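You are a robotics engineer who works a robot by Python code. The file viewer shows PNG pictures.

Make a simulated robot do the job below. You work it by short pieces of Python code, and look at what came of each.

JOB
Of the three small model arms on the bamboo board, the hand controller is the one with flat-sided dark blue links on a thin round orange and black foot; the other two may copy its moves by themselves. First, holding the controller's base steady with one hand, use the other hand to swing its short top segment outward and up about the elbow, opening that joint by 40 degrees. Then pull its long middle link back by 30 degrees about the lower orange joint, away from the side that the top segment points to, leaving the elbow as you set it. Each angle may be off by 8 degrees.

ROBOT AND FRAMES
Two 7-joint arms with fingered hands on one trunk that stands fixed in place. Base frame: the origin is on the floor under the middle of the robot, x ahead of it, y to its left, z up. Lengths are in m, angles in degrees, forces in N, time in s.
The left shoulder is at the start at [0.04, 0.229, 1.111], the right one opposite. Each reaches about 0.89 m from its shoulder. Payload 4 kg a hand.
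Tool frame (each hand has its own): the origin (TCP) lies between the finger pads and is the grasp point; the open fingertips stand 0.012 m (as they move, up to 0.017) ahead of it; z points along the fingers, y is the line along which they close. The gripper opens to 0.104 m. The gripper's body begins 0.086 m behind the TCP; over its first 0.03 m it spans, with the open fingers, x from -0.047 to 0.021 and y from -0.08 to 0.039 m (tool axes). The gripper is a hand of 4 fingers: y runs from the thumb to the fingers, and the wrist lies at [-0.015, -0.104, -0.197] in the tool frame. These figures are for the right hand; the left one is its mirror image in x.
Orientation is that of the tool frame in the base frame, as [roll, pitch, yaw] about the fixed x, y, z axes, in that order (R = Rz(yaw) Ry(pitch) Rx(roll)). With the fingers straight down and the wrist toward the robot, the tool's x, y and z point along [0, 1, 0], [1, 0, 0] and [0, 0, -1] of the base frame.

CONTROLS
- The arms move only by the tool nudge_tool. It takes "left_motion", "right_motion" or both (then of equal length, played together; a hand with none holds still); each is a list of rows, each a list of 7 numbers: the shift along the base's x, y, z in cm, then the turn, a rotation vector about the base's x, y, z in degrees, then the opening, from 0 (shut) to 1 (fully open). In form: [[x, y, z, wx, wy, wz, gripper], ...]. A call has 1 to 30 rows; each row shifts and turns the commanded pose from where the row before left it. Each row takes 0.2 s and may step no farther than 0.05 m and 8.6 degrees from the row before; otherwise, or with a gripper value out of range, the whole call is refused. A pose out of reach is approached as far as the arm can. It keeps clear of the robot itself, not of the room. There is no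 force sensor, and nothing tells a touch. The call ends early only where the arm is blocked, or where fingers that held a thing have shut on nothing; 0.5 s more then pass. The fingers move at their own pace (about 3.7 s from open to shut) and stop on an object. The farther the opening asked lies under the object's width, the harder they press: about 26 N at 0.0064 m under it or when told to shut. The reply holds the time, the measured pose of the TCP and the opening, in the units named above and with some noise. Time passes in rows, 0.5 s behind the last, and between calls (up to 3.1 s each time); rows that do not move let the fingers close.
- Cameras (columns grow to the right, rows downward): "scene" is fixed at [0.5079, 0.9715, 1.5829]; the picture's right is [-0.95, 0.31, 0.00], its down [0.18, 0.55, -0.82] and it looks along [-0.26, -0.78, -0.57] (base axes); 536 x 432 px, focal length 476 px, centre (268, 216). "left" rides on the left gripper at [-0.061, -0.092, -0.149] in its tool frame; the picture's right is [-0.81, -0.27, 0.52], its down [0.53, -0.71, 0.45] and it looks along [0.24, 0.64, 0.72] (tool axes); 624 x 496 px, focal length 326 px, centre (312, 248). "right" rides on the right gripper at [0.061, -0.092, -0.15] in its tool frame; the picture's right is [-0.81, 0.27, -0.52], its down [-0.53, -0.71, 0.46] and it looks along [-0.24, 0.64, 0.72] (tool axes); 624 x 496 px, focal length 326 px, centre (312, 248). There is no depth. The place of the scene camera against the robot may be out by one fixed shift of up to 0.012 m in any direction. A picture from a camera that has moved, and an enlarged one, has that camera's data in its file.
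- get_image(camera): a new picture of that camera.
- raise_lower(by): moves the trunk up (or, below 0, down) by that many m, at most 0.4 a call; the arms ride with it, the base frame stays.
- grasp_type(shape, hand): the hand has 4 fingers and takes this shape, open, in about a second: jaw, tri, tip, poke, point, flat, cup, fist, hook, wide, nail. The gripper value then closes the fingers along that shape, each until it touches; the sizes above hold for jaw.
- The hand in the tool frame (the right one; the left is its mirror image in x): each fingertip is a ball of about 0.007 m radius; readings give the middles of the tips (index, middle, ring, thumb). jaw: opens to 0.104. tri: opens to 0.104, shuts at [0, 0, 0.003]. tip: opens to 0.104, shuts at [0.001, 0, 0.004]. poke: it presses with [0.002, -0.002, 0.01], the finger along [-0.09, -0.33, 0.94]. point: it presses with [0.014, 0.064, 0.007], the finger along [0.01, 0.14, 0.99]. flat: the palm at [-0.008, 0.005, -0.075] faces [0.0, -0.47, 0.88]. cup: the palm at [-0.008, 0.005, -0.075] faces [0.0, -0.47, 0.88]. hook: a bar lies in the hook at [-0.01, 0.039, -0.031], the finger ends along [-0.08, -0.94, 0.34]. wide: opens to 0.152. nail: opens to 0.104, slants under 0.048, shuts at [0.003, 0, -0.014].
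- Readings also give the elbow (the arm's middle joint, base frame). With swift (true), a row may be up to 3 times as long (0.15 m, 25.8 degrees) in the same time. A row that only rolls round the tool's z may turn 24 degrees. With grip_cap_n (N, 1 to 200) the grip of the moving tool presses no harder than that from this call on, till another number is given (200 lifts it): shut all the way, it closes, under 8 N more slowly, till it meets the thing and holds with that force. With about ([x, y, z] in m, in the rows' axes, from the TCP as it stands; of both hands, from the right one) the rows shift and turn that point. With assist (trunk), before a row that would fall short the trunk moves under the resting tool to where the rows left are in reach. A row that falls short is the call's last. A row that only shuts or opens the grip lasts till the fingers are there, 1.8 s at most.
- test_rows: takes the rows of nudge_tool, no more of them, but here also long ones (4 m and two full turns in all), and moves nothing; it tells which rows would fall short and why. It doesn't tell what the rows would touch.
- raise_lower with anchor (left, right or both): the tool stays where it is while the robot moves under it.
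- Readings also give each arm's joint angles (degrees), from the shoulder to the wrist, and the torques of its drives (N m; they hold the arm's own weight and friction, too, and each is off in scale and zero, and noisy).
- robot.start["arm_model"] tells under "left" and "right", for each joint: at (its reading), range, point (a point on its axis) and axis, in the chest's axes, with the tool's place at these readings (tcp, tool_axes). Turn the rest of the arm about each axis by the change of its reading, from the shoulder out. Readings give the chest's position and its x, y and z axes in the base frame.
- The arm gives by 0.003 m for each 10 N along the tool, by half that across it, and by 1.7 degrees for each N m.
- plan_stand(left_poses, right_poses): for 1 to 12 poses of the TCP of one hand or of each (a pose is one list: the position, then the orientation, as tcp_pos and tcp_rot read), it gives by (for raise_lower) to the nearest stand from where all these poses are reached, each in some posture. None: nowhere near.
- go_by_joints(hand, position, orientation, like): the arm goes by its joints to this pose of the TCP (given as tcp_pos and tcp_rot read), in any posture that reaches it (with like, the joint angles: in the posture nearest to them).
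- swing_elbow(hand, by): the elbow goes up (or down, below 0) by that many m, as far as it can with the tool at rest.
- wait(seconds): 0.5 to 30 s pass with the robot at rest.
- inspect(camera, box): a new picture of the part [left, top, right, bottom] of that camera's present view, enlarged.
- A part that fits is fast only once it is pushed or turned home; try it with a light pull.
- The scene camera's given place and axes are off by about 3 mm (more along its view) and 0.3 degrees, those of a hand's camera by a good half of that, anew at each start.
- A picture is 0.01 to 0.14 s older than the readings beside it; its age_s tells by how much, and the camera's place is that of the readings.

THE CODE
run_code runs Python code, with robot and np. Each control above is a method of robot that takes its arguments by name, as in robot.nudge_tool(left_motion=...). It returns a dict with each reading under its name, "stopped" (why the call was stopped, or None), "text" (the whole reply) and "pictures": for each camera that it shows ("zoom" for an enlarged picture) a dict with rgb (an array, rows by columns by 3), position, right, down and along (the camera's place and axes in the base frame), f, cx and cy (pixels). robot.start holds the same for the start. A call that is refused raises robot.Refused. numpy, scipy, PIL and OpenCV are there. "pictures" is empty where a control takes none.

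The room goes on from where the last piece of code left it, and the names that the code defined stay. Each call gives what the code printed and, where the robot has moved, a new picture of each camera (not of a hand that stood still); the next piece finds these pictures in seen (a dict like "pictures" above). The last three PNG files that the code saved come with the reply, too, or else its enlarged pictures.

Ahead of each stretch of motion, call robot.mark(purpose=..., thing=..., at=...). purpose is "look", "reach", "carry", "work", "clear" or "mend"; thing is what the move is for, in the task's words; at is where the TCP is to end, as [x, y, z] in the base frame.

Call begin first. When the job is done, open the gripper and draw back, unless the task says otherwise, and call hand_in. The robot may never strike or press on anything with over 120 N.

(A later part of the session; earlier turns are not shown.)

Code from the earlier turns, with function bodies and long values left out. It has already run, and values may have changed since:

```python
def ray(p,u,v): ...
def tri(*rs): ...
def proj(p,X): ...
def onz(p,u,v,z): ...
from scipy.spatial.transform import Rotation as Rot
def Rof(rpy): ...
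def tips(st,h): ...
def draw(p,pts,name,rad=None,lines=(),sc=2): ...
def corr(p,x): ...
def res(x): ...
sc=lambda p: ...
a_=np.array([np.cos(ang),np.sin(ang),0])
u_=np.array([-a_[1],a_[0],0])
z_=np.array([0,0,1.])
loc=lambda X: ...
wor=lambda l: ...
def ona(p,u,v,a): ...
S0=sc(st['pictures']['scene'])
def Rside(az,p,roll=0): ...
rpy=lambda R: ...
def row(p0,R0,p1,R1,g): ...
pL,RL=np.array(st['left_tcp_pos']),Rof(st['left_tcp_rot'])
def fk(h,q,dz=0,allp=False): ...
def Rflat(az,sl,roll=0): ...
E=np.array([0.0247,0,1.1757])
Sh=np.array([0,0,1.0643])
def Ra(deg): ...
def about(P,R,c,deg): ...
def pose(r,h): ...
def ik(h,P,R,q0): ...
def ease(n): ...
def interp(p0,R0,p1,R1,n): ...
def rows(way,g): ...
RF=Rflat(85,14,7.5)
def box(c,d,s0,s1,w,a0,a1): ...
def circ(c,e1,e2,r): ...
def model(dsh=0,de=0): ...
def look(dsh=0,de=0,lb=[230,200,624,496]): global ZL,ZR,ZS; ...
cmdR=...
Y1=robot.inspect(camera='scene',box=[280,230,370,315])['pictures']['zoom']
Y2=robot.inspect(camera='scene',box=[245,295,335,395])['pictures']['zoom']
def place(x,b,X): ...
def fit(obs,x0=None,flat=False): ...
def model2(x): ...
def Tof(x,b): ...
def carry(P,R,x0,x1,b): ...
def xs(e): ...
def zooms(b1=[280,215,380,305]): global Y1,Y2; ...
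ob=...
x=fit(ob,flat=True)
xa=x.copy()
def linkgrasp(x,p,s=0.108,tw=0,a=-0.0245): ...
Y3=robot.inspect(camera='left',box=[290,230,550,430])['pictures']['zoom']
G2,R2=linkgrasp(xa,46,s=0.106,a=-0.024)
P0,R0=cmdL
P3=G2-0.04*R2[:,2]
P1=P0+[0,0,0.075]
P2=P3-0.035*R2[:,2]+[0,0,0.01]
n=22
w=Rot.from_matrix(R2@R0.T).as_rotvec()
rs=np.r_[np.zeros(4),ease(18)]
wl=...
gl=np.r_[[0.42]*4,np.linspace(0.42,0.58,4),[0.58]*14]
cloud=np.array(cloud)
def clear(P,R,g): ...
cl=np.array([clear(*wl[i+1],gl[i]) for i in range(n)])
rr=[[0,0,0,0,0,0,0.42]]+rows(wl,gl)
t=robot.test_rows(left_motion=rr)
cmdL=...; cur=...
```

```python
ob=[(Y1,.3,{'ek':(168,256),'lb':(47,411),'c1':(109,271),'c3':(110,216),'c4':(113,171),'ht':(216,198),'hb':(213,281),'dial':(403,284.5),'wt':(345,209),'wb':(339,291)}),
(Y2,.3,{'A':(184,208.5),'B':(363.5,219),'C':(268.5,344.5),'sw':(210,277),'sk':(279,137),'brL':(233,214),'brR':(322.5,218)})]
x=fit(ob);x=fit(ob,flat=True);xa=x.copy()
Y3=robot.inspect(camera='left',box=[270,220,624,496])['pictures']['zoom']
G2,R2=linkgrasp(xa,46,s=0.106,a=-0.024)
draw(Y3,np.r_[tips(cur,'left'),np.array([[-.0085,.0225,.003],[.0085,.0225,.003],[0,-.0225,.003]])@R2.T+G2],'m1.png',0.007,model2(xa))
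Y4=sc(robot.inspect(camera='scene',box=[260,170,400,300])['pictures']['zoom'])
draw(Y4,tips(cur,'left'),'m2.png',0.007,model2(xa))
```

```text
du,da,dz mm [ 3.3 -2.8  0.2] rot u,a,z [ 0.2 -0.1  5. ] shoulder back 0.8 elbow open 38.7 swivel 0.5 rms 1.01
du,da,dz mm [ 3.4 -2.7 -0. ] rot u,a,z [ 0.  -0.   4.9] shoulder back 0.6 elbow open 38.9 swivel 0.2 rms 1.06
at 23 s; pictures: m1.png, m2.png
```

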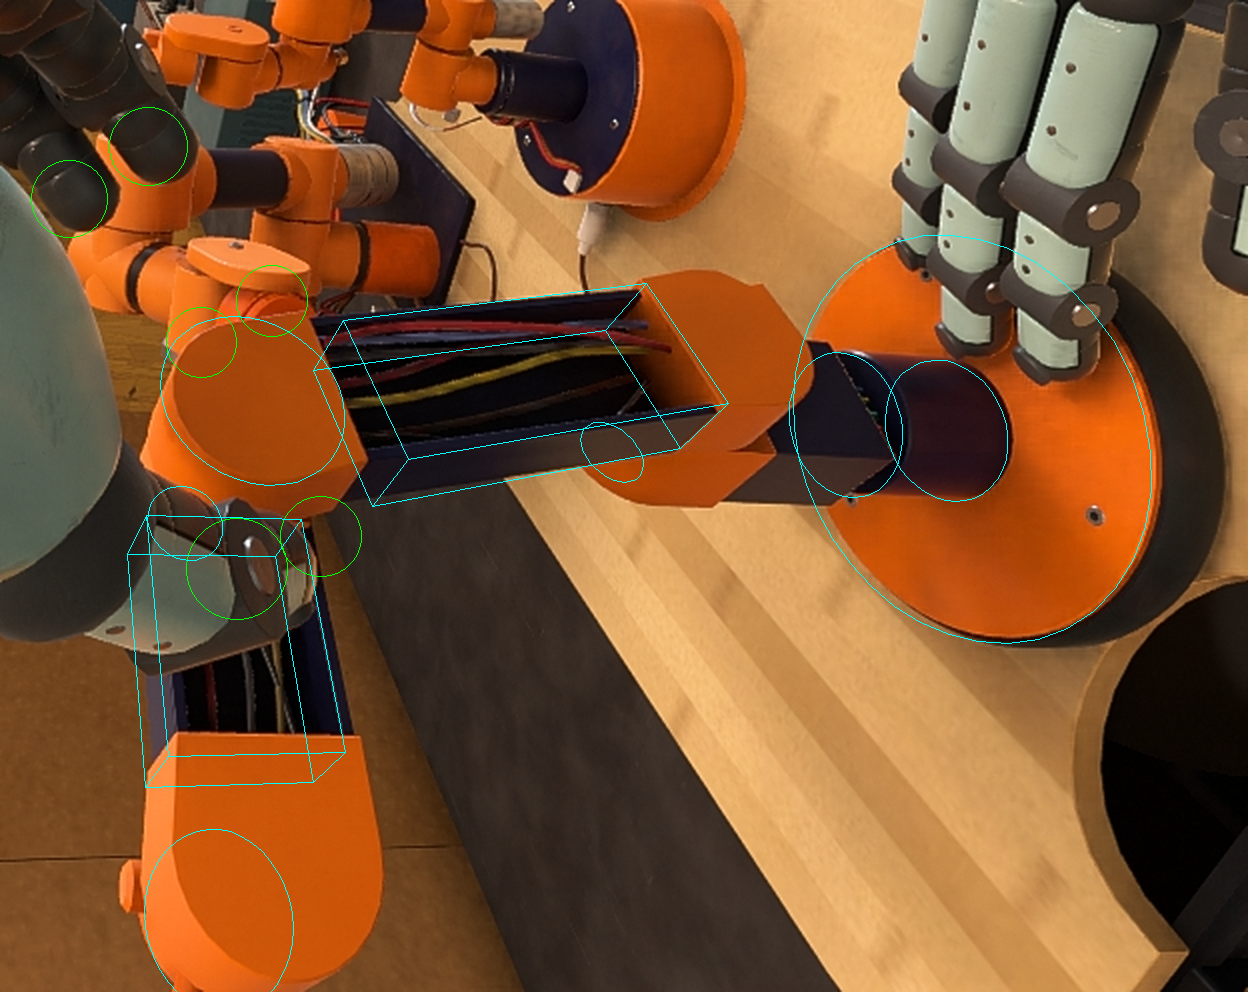

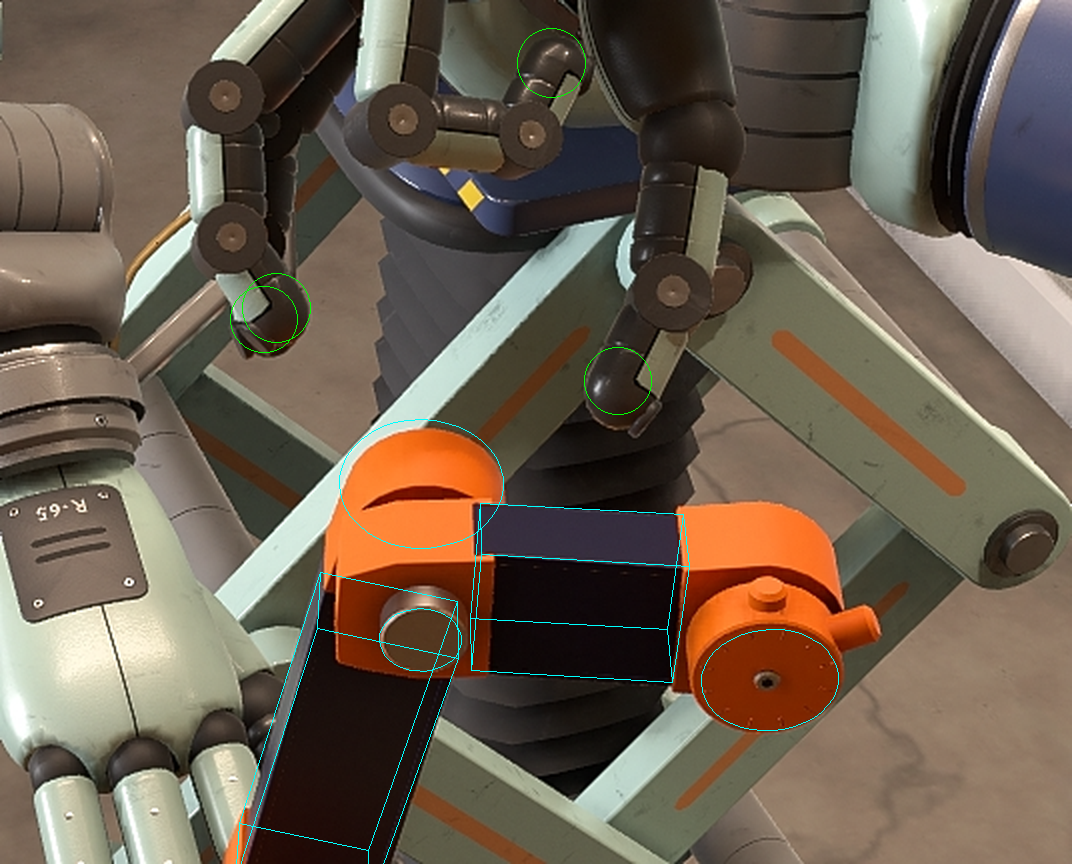

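```python
off=pose(cur,'left')[0]-cmdL[0];off*=0.8
wl=interp(*cmdL,G2-off,R2,6)
robot.mark(purpose='reach',thing="controller's long middle link",at=[float(v) for v in G2])
cur=robot.nudge_tool(left_motion=rows(wl,[.58,.56,.52,.48,.45,.42])+[[0,0,0,0,0,0,0]],grip_cap_n=16);print(cur['text']);cmdL=wl[-1];print(G2,rpy(R2))
zooms([270,205,390,305])
print(loc(tips(cur,'left')))
```

```text
time_s: 26.3
left_tcp_pos: [0.2953, 0.5041, 1.1674]
left_tcp_rot: [163.9, -42.7, 78.6]
left_opening: 0.0292
left_shape: tri
left_fingertips: [[-0.0082, 0.0219, 0.0038], [0.0095, 0.0208, 0.0031], [0.0252, -0.0072, -0.061], [-0.0009, -0.02, 0.003]]
left_joint angles: [90.6, 126.8, -44.3, 138.7, 90.6, -65.0, -12.9]
left_joint torques: [-4.17, -0.75, 4.66, -4.47, -0.63, 0.8, 0.09]
left_elbow: [-0.1493, 0.5168, 1.1316]
right_tcp_pos: [0.3013, 0.3984, 0.9388]
right_tcp_rot: [163.6, -6.9, 174.0]
right_opening: 0.0957
right_shape: flat
right_fingertips: [[0.0106, 0.0966, -0.0254], [-0.0106, 0.1059, -0.0197], [-0.0338, 0.0975, -0.0242], [0.0396, 0.0571, -0.0462]]
right_joint angles: [92.0, -21.8, -93.2, 81.8, -108.6, 35.4, -145.9]
right_joint torques: [11.71, 0.84, 2.04, -0.61, 0.79, 2.13, 0.21]
right_elbow: [0.3488, -0.0743, 1.1182]
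left joints allow a turn about the tool's z of: [200.0, -10.0]
trunk travel left (down, up): [-0.316, 0.191]
chest position: [0.014, -0.0006, 1.109]
chest axes: [[0.9999, 0.0, -0.0124], [0.0, 1.0, 0.0005], [0.0124, -0.0005, 0.9999]]
[0.2962 0.5041 1.1701] [np.float64(163.7005858205102), np.float64(-42.82459061681854), np.float64(78.7076477486672)]
[[ 0.0006 -0.0323  1.1636]
 [ 0.0054 -0.0204  1.1759]
 [ 0.0413 -0.0569  1.2261]
 [ 0.043  -0.0314  1.1606]]
at 26 s; pictures: scene, left, 104_zoom.png, 105_zoom.png
```

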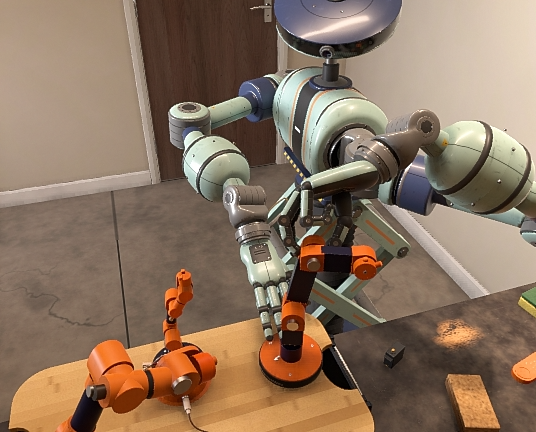

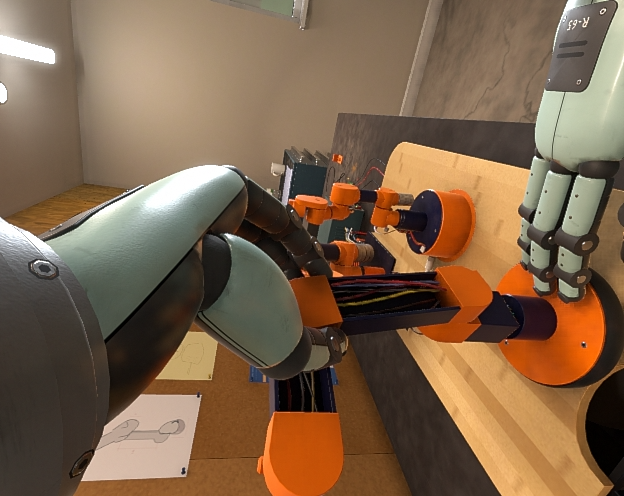

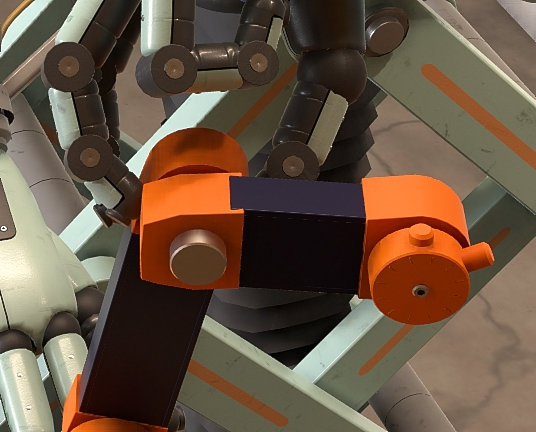

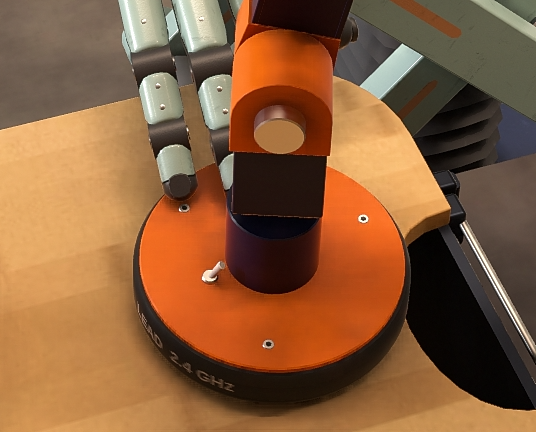

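```python
Pm,Rm=pose(cur,'left');off=Pm-cmdL[0]
xb=xa.copy();xb[6]=30.8;xb[2]=-0.5
wl=[(lambda P,R:(P-off,R))(*carry(Pm,cmdL[1],xa,xa+(xb-xa)*s,1)) for s in ease(14)]
t=robot.test_rows(left_motion=rows(wl,0));print(t['text'])
if 'short' not in t['text']:
    robot.mark(purpose='work',thing="controller's long middle link",at=[float(v) for v in wl[-1][0]+off])
    cur=robot.nudge_tool(left_motion=rows(wl,0));print(cur['text']);cmdL=wl[-1];print(cmdL[0]+off,rpy(cmdL[1]))
    zooms([240,200,350,310])
```

```text
every row is in reach
left fingertips at the last pose, as now bent (base frame): [[0.362, 0.474, 1.152], [0.37, 0.484, 1.164], [0.349, 0.457, 1.227], [0.329, 0.493, 1.17]]
time_s: 29.6
left_tcp_pos: [0.3469, 0.4843, 1.1664]
left_tcp_rot: [-155.1, -41.4, 50.7]
left_opening: 0.0279
left_shape: tri
left_fingertips: [[-0.0082, 0.0219, 0.0038], [0.0093, 0.0212, 0.0039], [0.0247, -0.0042, -0.0658], [-0.0003, -0.0211, 0.0027]]
left_joint angles: [35.0, 103.7, 8.0, 128.3, 86.7, -98.3, -12.7]
left_joint torques: [4.44, 10.39, 5.49, -4.32, -0.75, 0.57, -0.02]
left_elbow: [0.0147, 0.5618, 1.1988]
right_tcp_pos: [0.3017, 0.3982, 0.939]
right_tcp_rot: [163.4, -7.1, 174.0]
right_opening: 0.0957
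right_shape: flat
right_fingertips: [[0.0106, 0.0966, -0.0254], [-0.0106, 0.1059, -0.0197], [-0.0331, 0.096, -0.0238], [0.0396, 0.0571, -0.0462]]
right_joint angles: [91.9, -21.7, -93.3, 82.0, -109.1, 35.2, -145.4]
right_joint torques: [11.54, 1.15, 2.12, -0.33, 0.81, 1.9, 0.18]
right_elbow: [0.3472, -0.0744, 1.1193]
left joints allow a turn about the tool's z of: [140.0, -60.0]
trunk travel left (down, up): [-0.316, 0.191]
chest position: [0.0135, -0.0011, 1.1117]
chest axes: [[0.9999, 0.0, -0.0127], [0.0, 1.0, 0.0005], [0.0127, -0.0005, 0.9999]]
[0.3461 0.483  1.1645] [np.float64(-155.3104499934978), np.float64(-41.26187242959686), np.float64(50.59770185073342)]
at 30 s; pictures: scene, left, 109_zoom.png, 110_zoom.png
```

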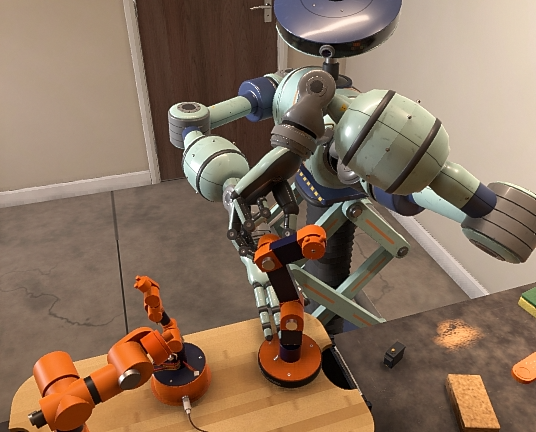

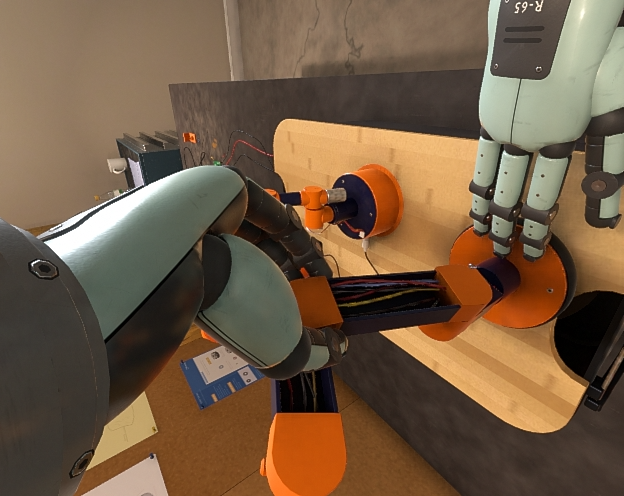

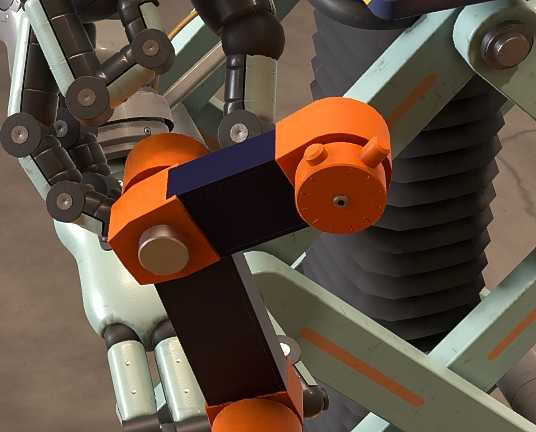

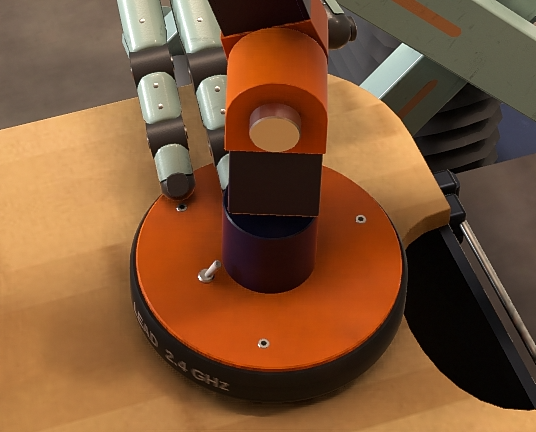

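```python
ob=[(Y1,.3,{'ek':(164,257),'lb':(207,405),'c1':(139,286),'c3':(107,239),'c4':(113,203),'ht':(177,198),'hb':(221,259),'dial':(340,202),'wt':(276,163)}),
(Y2,.3,{'A':(181.5,208),'B':(360.5,219),'C':(264,343.5),'sw':(206,276),'sk':(274.5,134),'brL':(229,212),'brR':(319,216)})]
x=fit(ob,xb);x=fit(ob,xb,flat=True);xc=x.copy()
Y3=robot.inspect(camera='left',box=[250,190,624,496])['pictures']['zoom']
draw(Y3,tips(cur,'left'),'m1.png',0.007,model2(xc));draw(Y1,tips(cur,'left'),'m2.png',0.007,model2(xc))
```

```text
du,da,dz mm [ 1.9 -4.7 -2.2] rot u,a,z [-0.3  0.2  4.5] shoulder back 29.4 elbow open 38.1 swivel 1.6 rms 1.53
du,da,dz mm [ 1.9 -3.1 -0. ] rot u,a,z [-0.   0.   4.6] shoulder back 29.6 elbow open 38.3 swivel 1.3 rms 1.57
at 30 s; pictures: m1.png, m2.png
```

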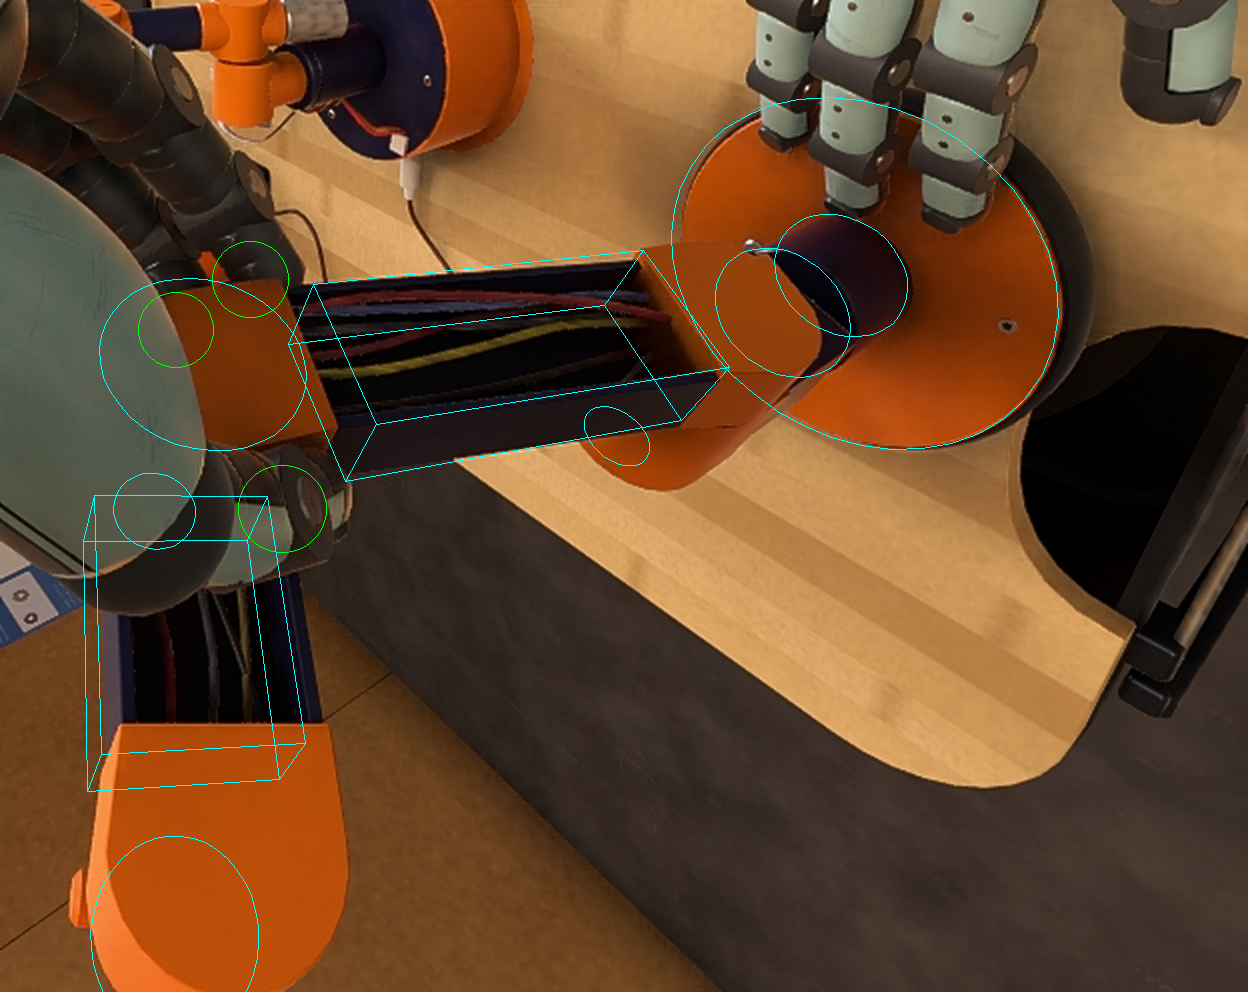

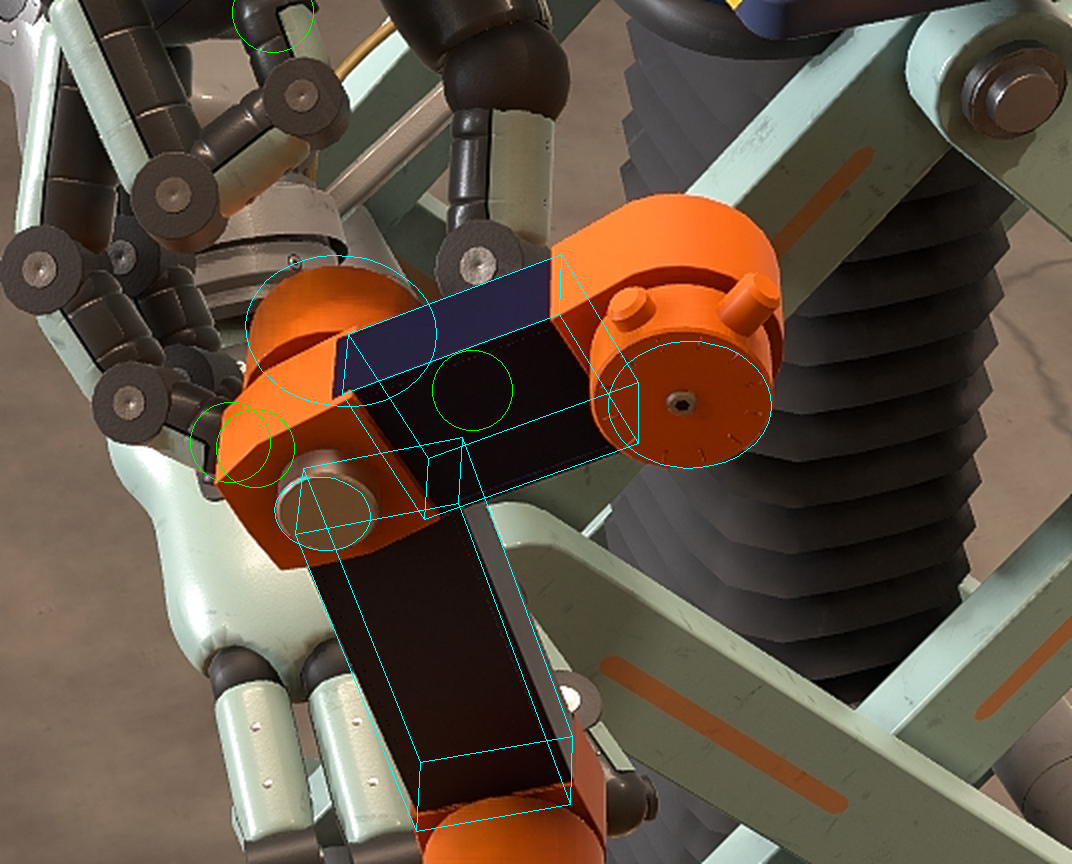

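```python
n=12
e=np.r_[ease(9),1,1,1]
wl=[(cmdL[0]-0.13*s*cmdL[1][:,2],cmdL[1]) for s in e]
A0=cmdR[0];A1=A0+[0,0,0.05];A2=A0+[0,-0.13,0.065]
wr=[cmdR]*3+[((1-t)**3*A0+3*t*(1-t)**2*(A0+[0,0,.03])+3*t*t*(1-t)*A1+t**3*A2,RF) for t in ease(9)]
gl=np.r_[np.linspace(.6,1,8),[1]*4]
t=robot.test_rows(left_motion=rows(wl,gl),right_motion=rows(wr,1));print(t['text'])
if 'short' not in t['text']:
    robot.mark(purpose='clear',thing="hand controller",at=[float(v) for v in wl[-1][0]])
    cur=robot.nudge_tool(left_motion=[[0,0,0,0,0,0,0.55]]);print(cur['left_opening'])
    if cur['left_opening']>0.048:
        cur=robot.nudge_tool(left_motion=rows(wl,gl),right_motion=rows(wr,1));print(cur['text'])
    zooms([240,200,350,310])
```

```text
every row is in reach
left fingertips at the last pose, as now bent (base frame): [[0.355, 0.38, 1.24], [0.362, 0.39, 1.252], [0.344, 0.357, 1.318], [0.321, 0.399, 1.26]]
right fingertips at the last pose, as now bent (base frame): [[0.306, 0.355, 1.047], [0.329, 0.364, 1.041], [0.35, 0.351, 1.04], [0.274, 0.316, 1.062]]
0.0565
time_s: 34.8
left_tcp_pos: [0.3398, 0.3898, 1.2545]
left_tcp_rot: [-155.4, -41.6, 50.4]
left_opening: 0.1002
left_shape: tri
left_fingertips: [[-0.0084, 0.0586, 0.003], [0.0087, 0.0575, 0.0035], [0.0249, -0.0074, -0.0557], [0.0006, -0.0602, 0.0006]]
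left_joint angles: [17.7, 128.3, 30.3, 121.4, 107.6, -90.3, -5.5]
left_joint torques: [2.03, 8.37, 3.29, -6.83, -0.51, 0.19, 0.05]
left_elbow: [-0.0026, 0.4911, 1.333]
right_tcp_pos: [0.2988, 0.2693, 1.0013]
right_tcp_rot: [165.8, -7.6, 173.4]
right_opening: 0.0957
right_shape: flat
right_fingertips: [[0.0106, 0.0966, -0.0254], [-0.0101, 0.1065, -0.0192], [-0.0332, 0.0968, -0.0239], [0.0396, 0.0571, -0.0462]]
right_joint angles: [98.5, -1.4, -87.2, 108.0, -105.2, 42.8, -139.8]
right_joint torques: [15.72, 1.21, 9.21, -1.58, -0.21, -0.86, -0.06]
right_elbow: [0.3794, -0.1884, 1.1637]
left joints allow a turn about the tool's z of: [90.0, -90.0]
right joints allow a turn about the tool's z of: [100.0, -10.0]
trunk travel left (down, up): [-0.316, 0.191]
chest position: [0.0144, -0.0002, 1.1111]
chest axes: [[0.9999, 0.0, -0.0133], [0.0, 1.0, -0.0002], [0.0133, 0.0002, 0.9999]]
at 35 s; pictures: scene, right, left, 116_zoom.png, 117_zoom.png
```

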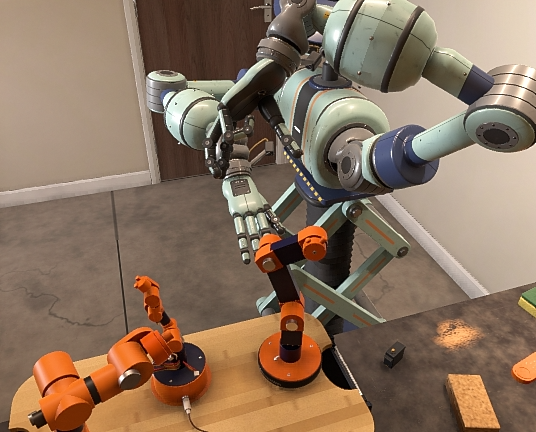

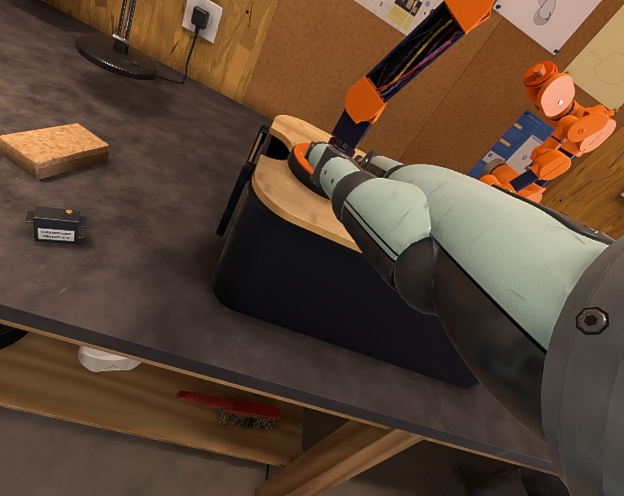

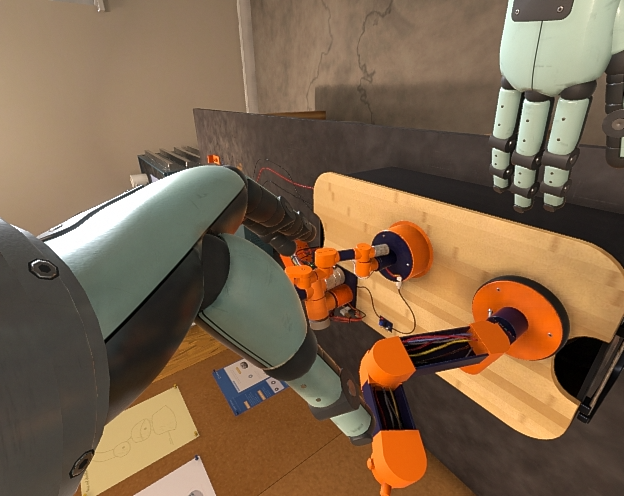

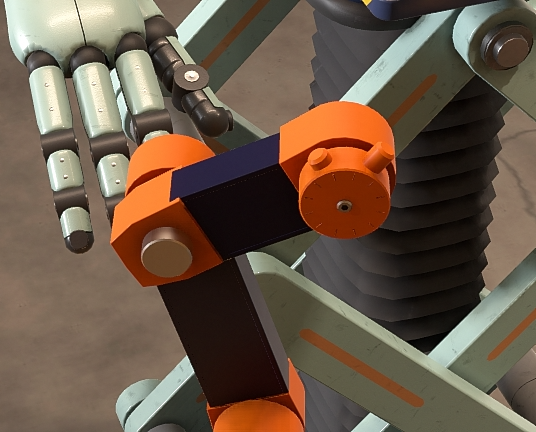

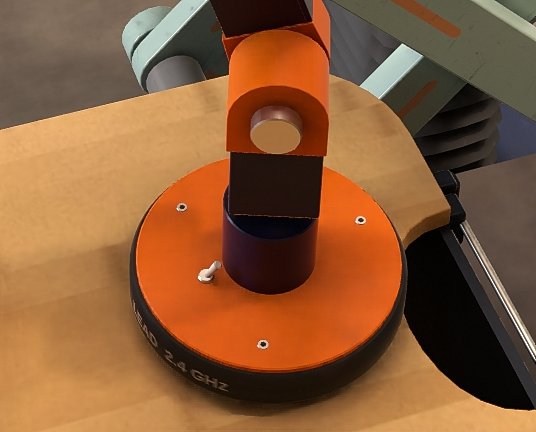

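```python
ob=[(Y1,.3,{'ek':(167,258.5),'lb':(209,406),'c1':(142,287),'c3':(110,240),'c4':(116,204),'ht':(180,199),'hb':(224,261),'dial':(344,206.5),'wt':(280,166)}),
(Y2,.3,{'A':(181.5,207.5),'B':(360.5,220),'C':(263,344.5),'sw':(205.5,276),'sk':(276,136.5),'brL':(230,213),'brR':(319.5,218)})]
x=fit(ob,xb,flat=True)
```

```text
du,da,dz mm [ 2.2 -2.5 -0. ] rot u,a,z [ 0. -0.  4.] shoulder back 29.2 elbow open 37.8 swivel 1.9 rms 1.63
at 35 s; pictures: none, as the robot has not moved
```

Request:
hand_in()

```text
Handed in.
```

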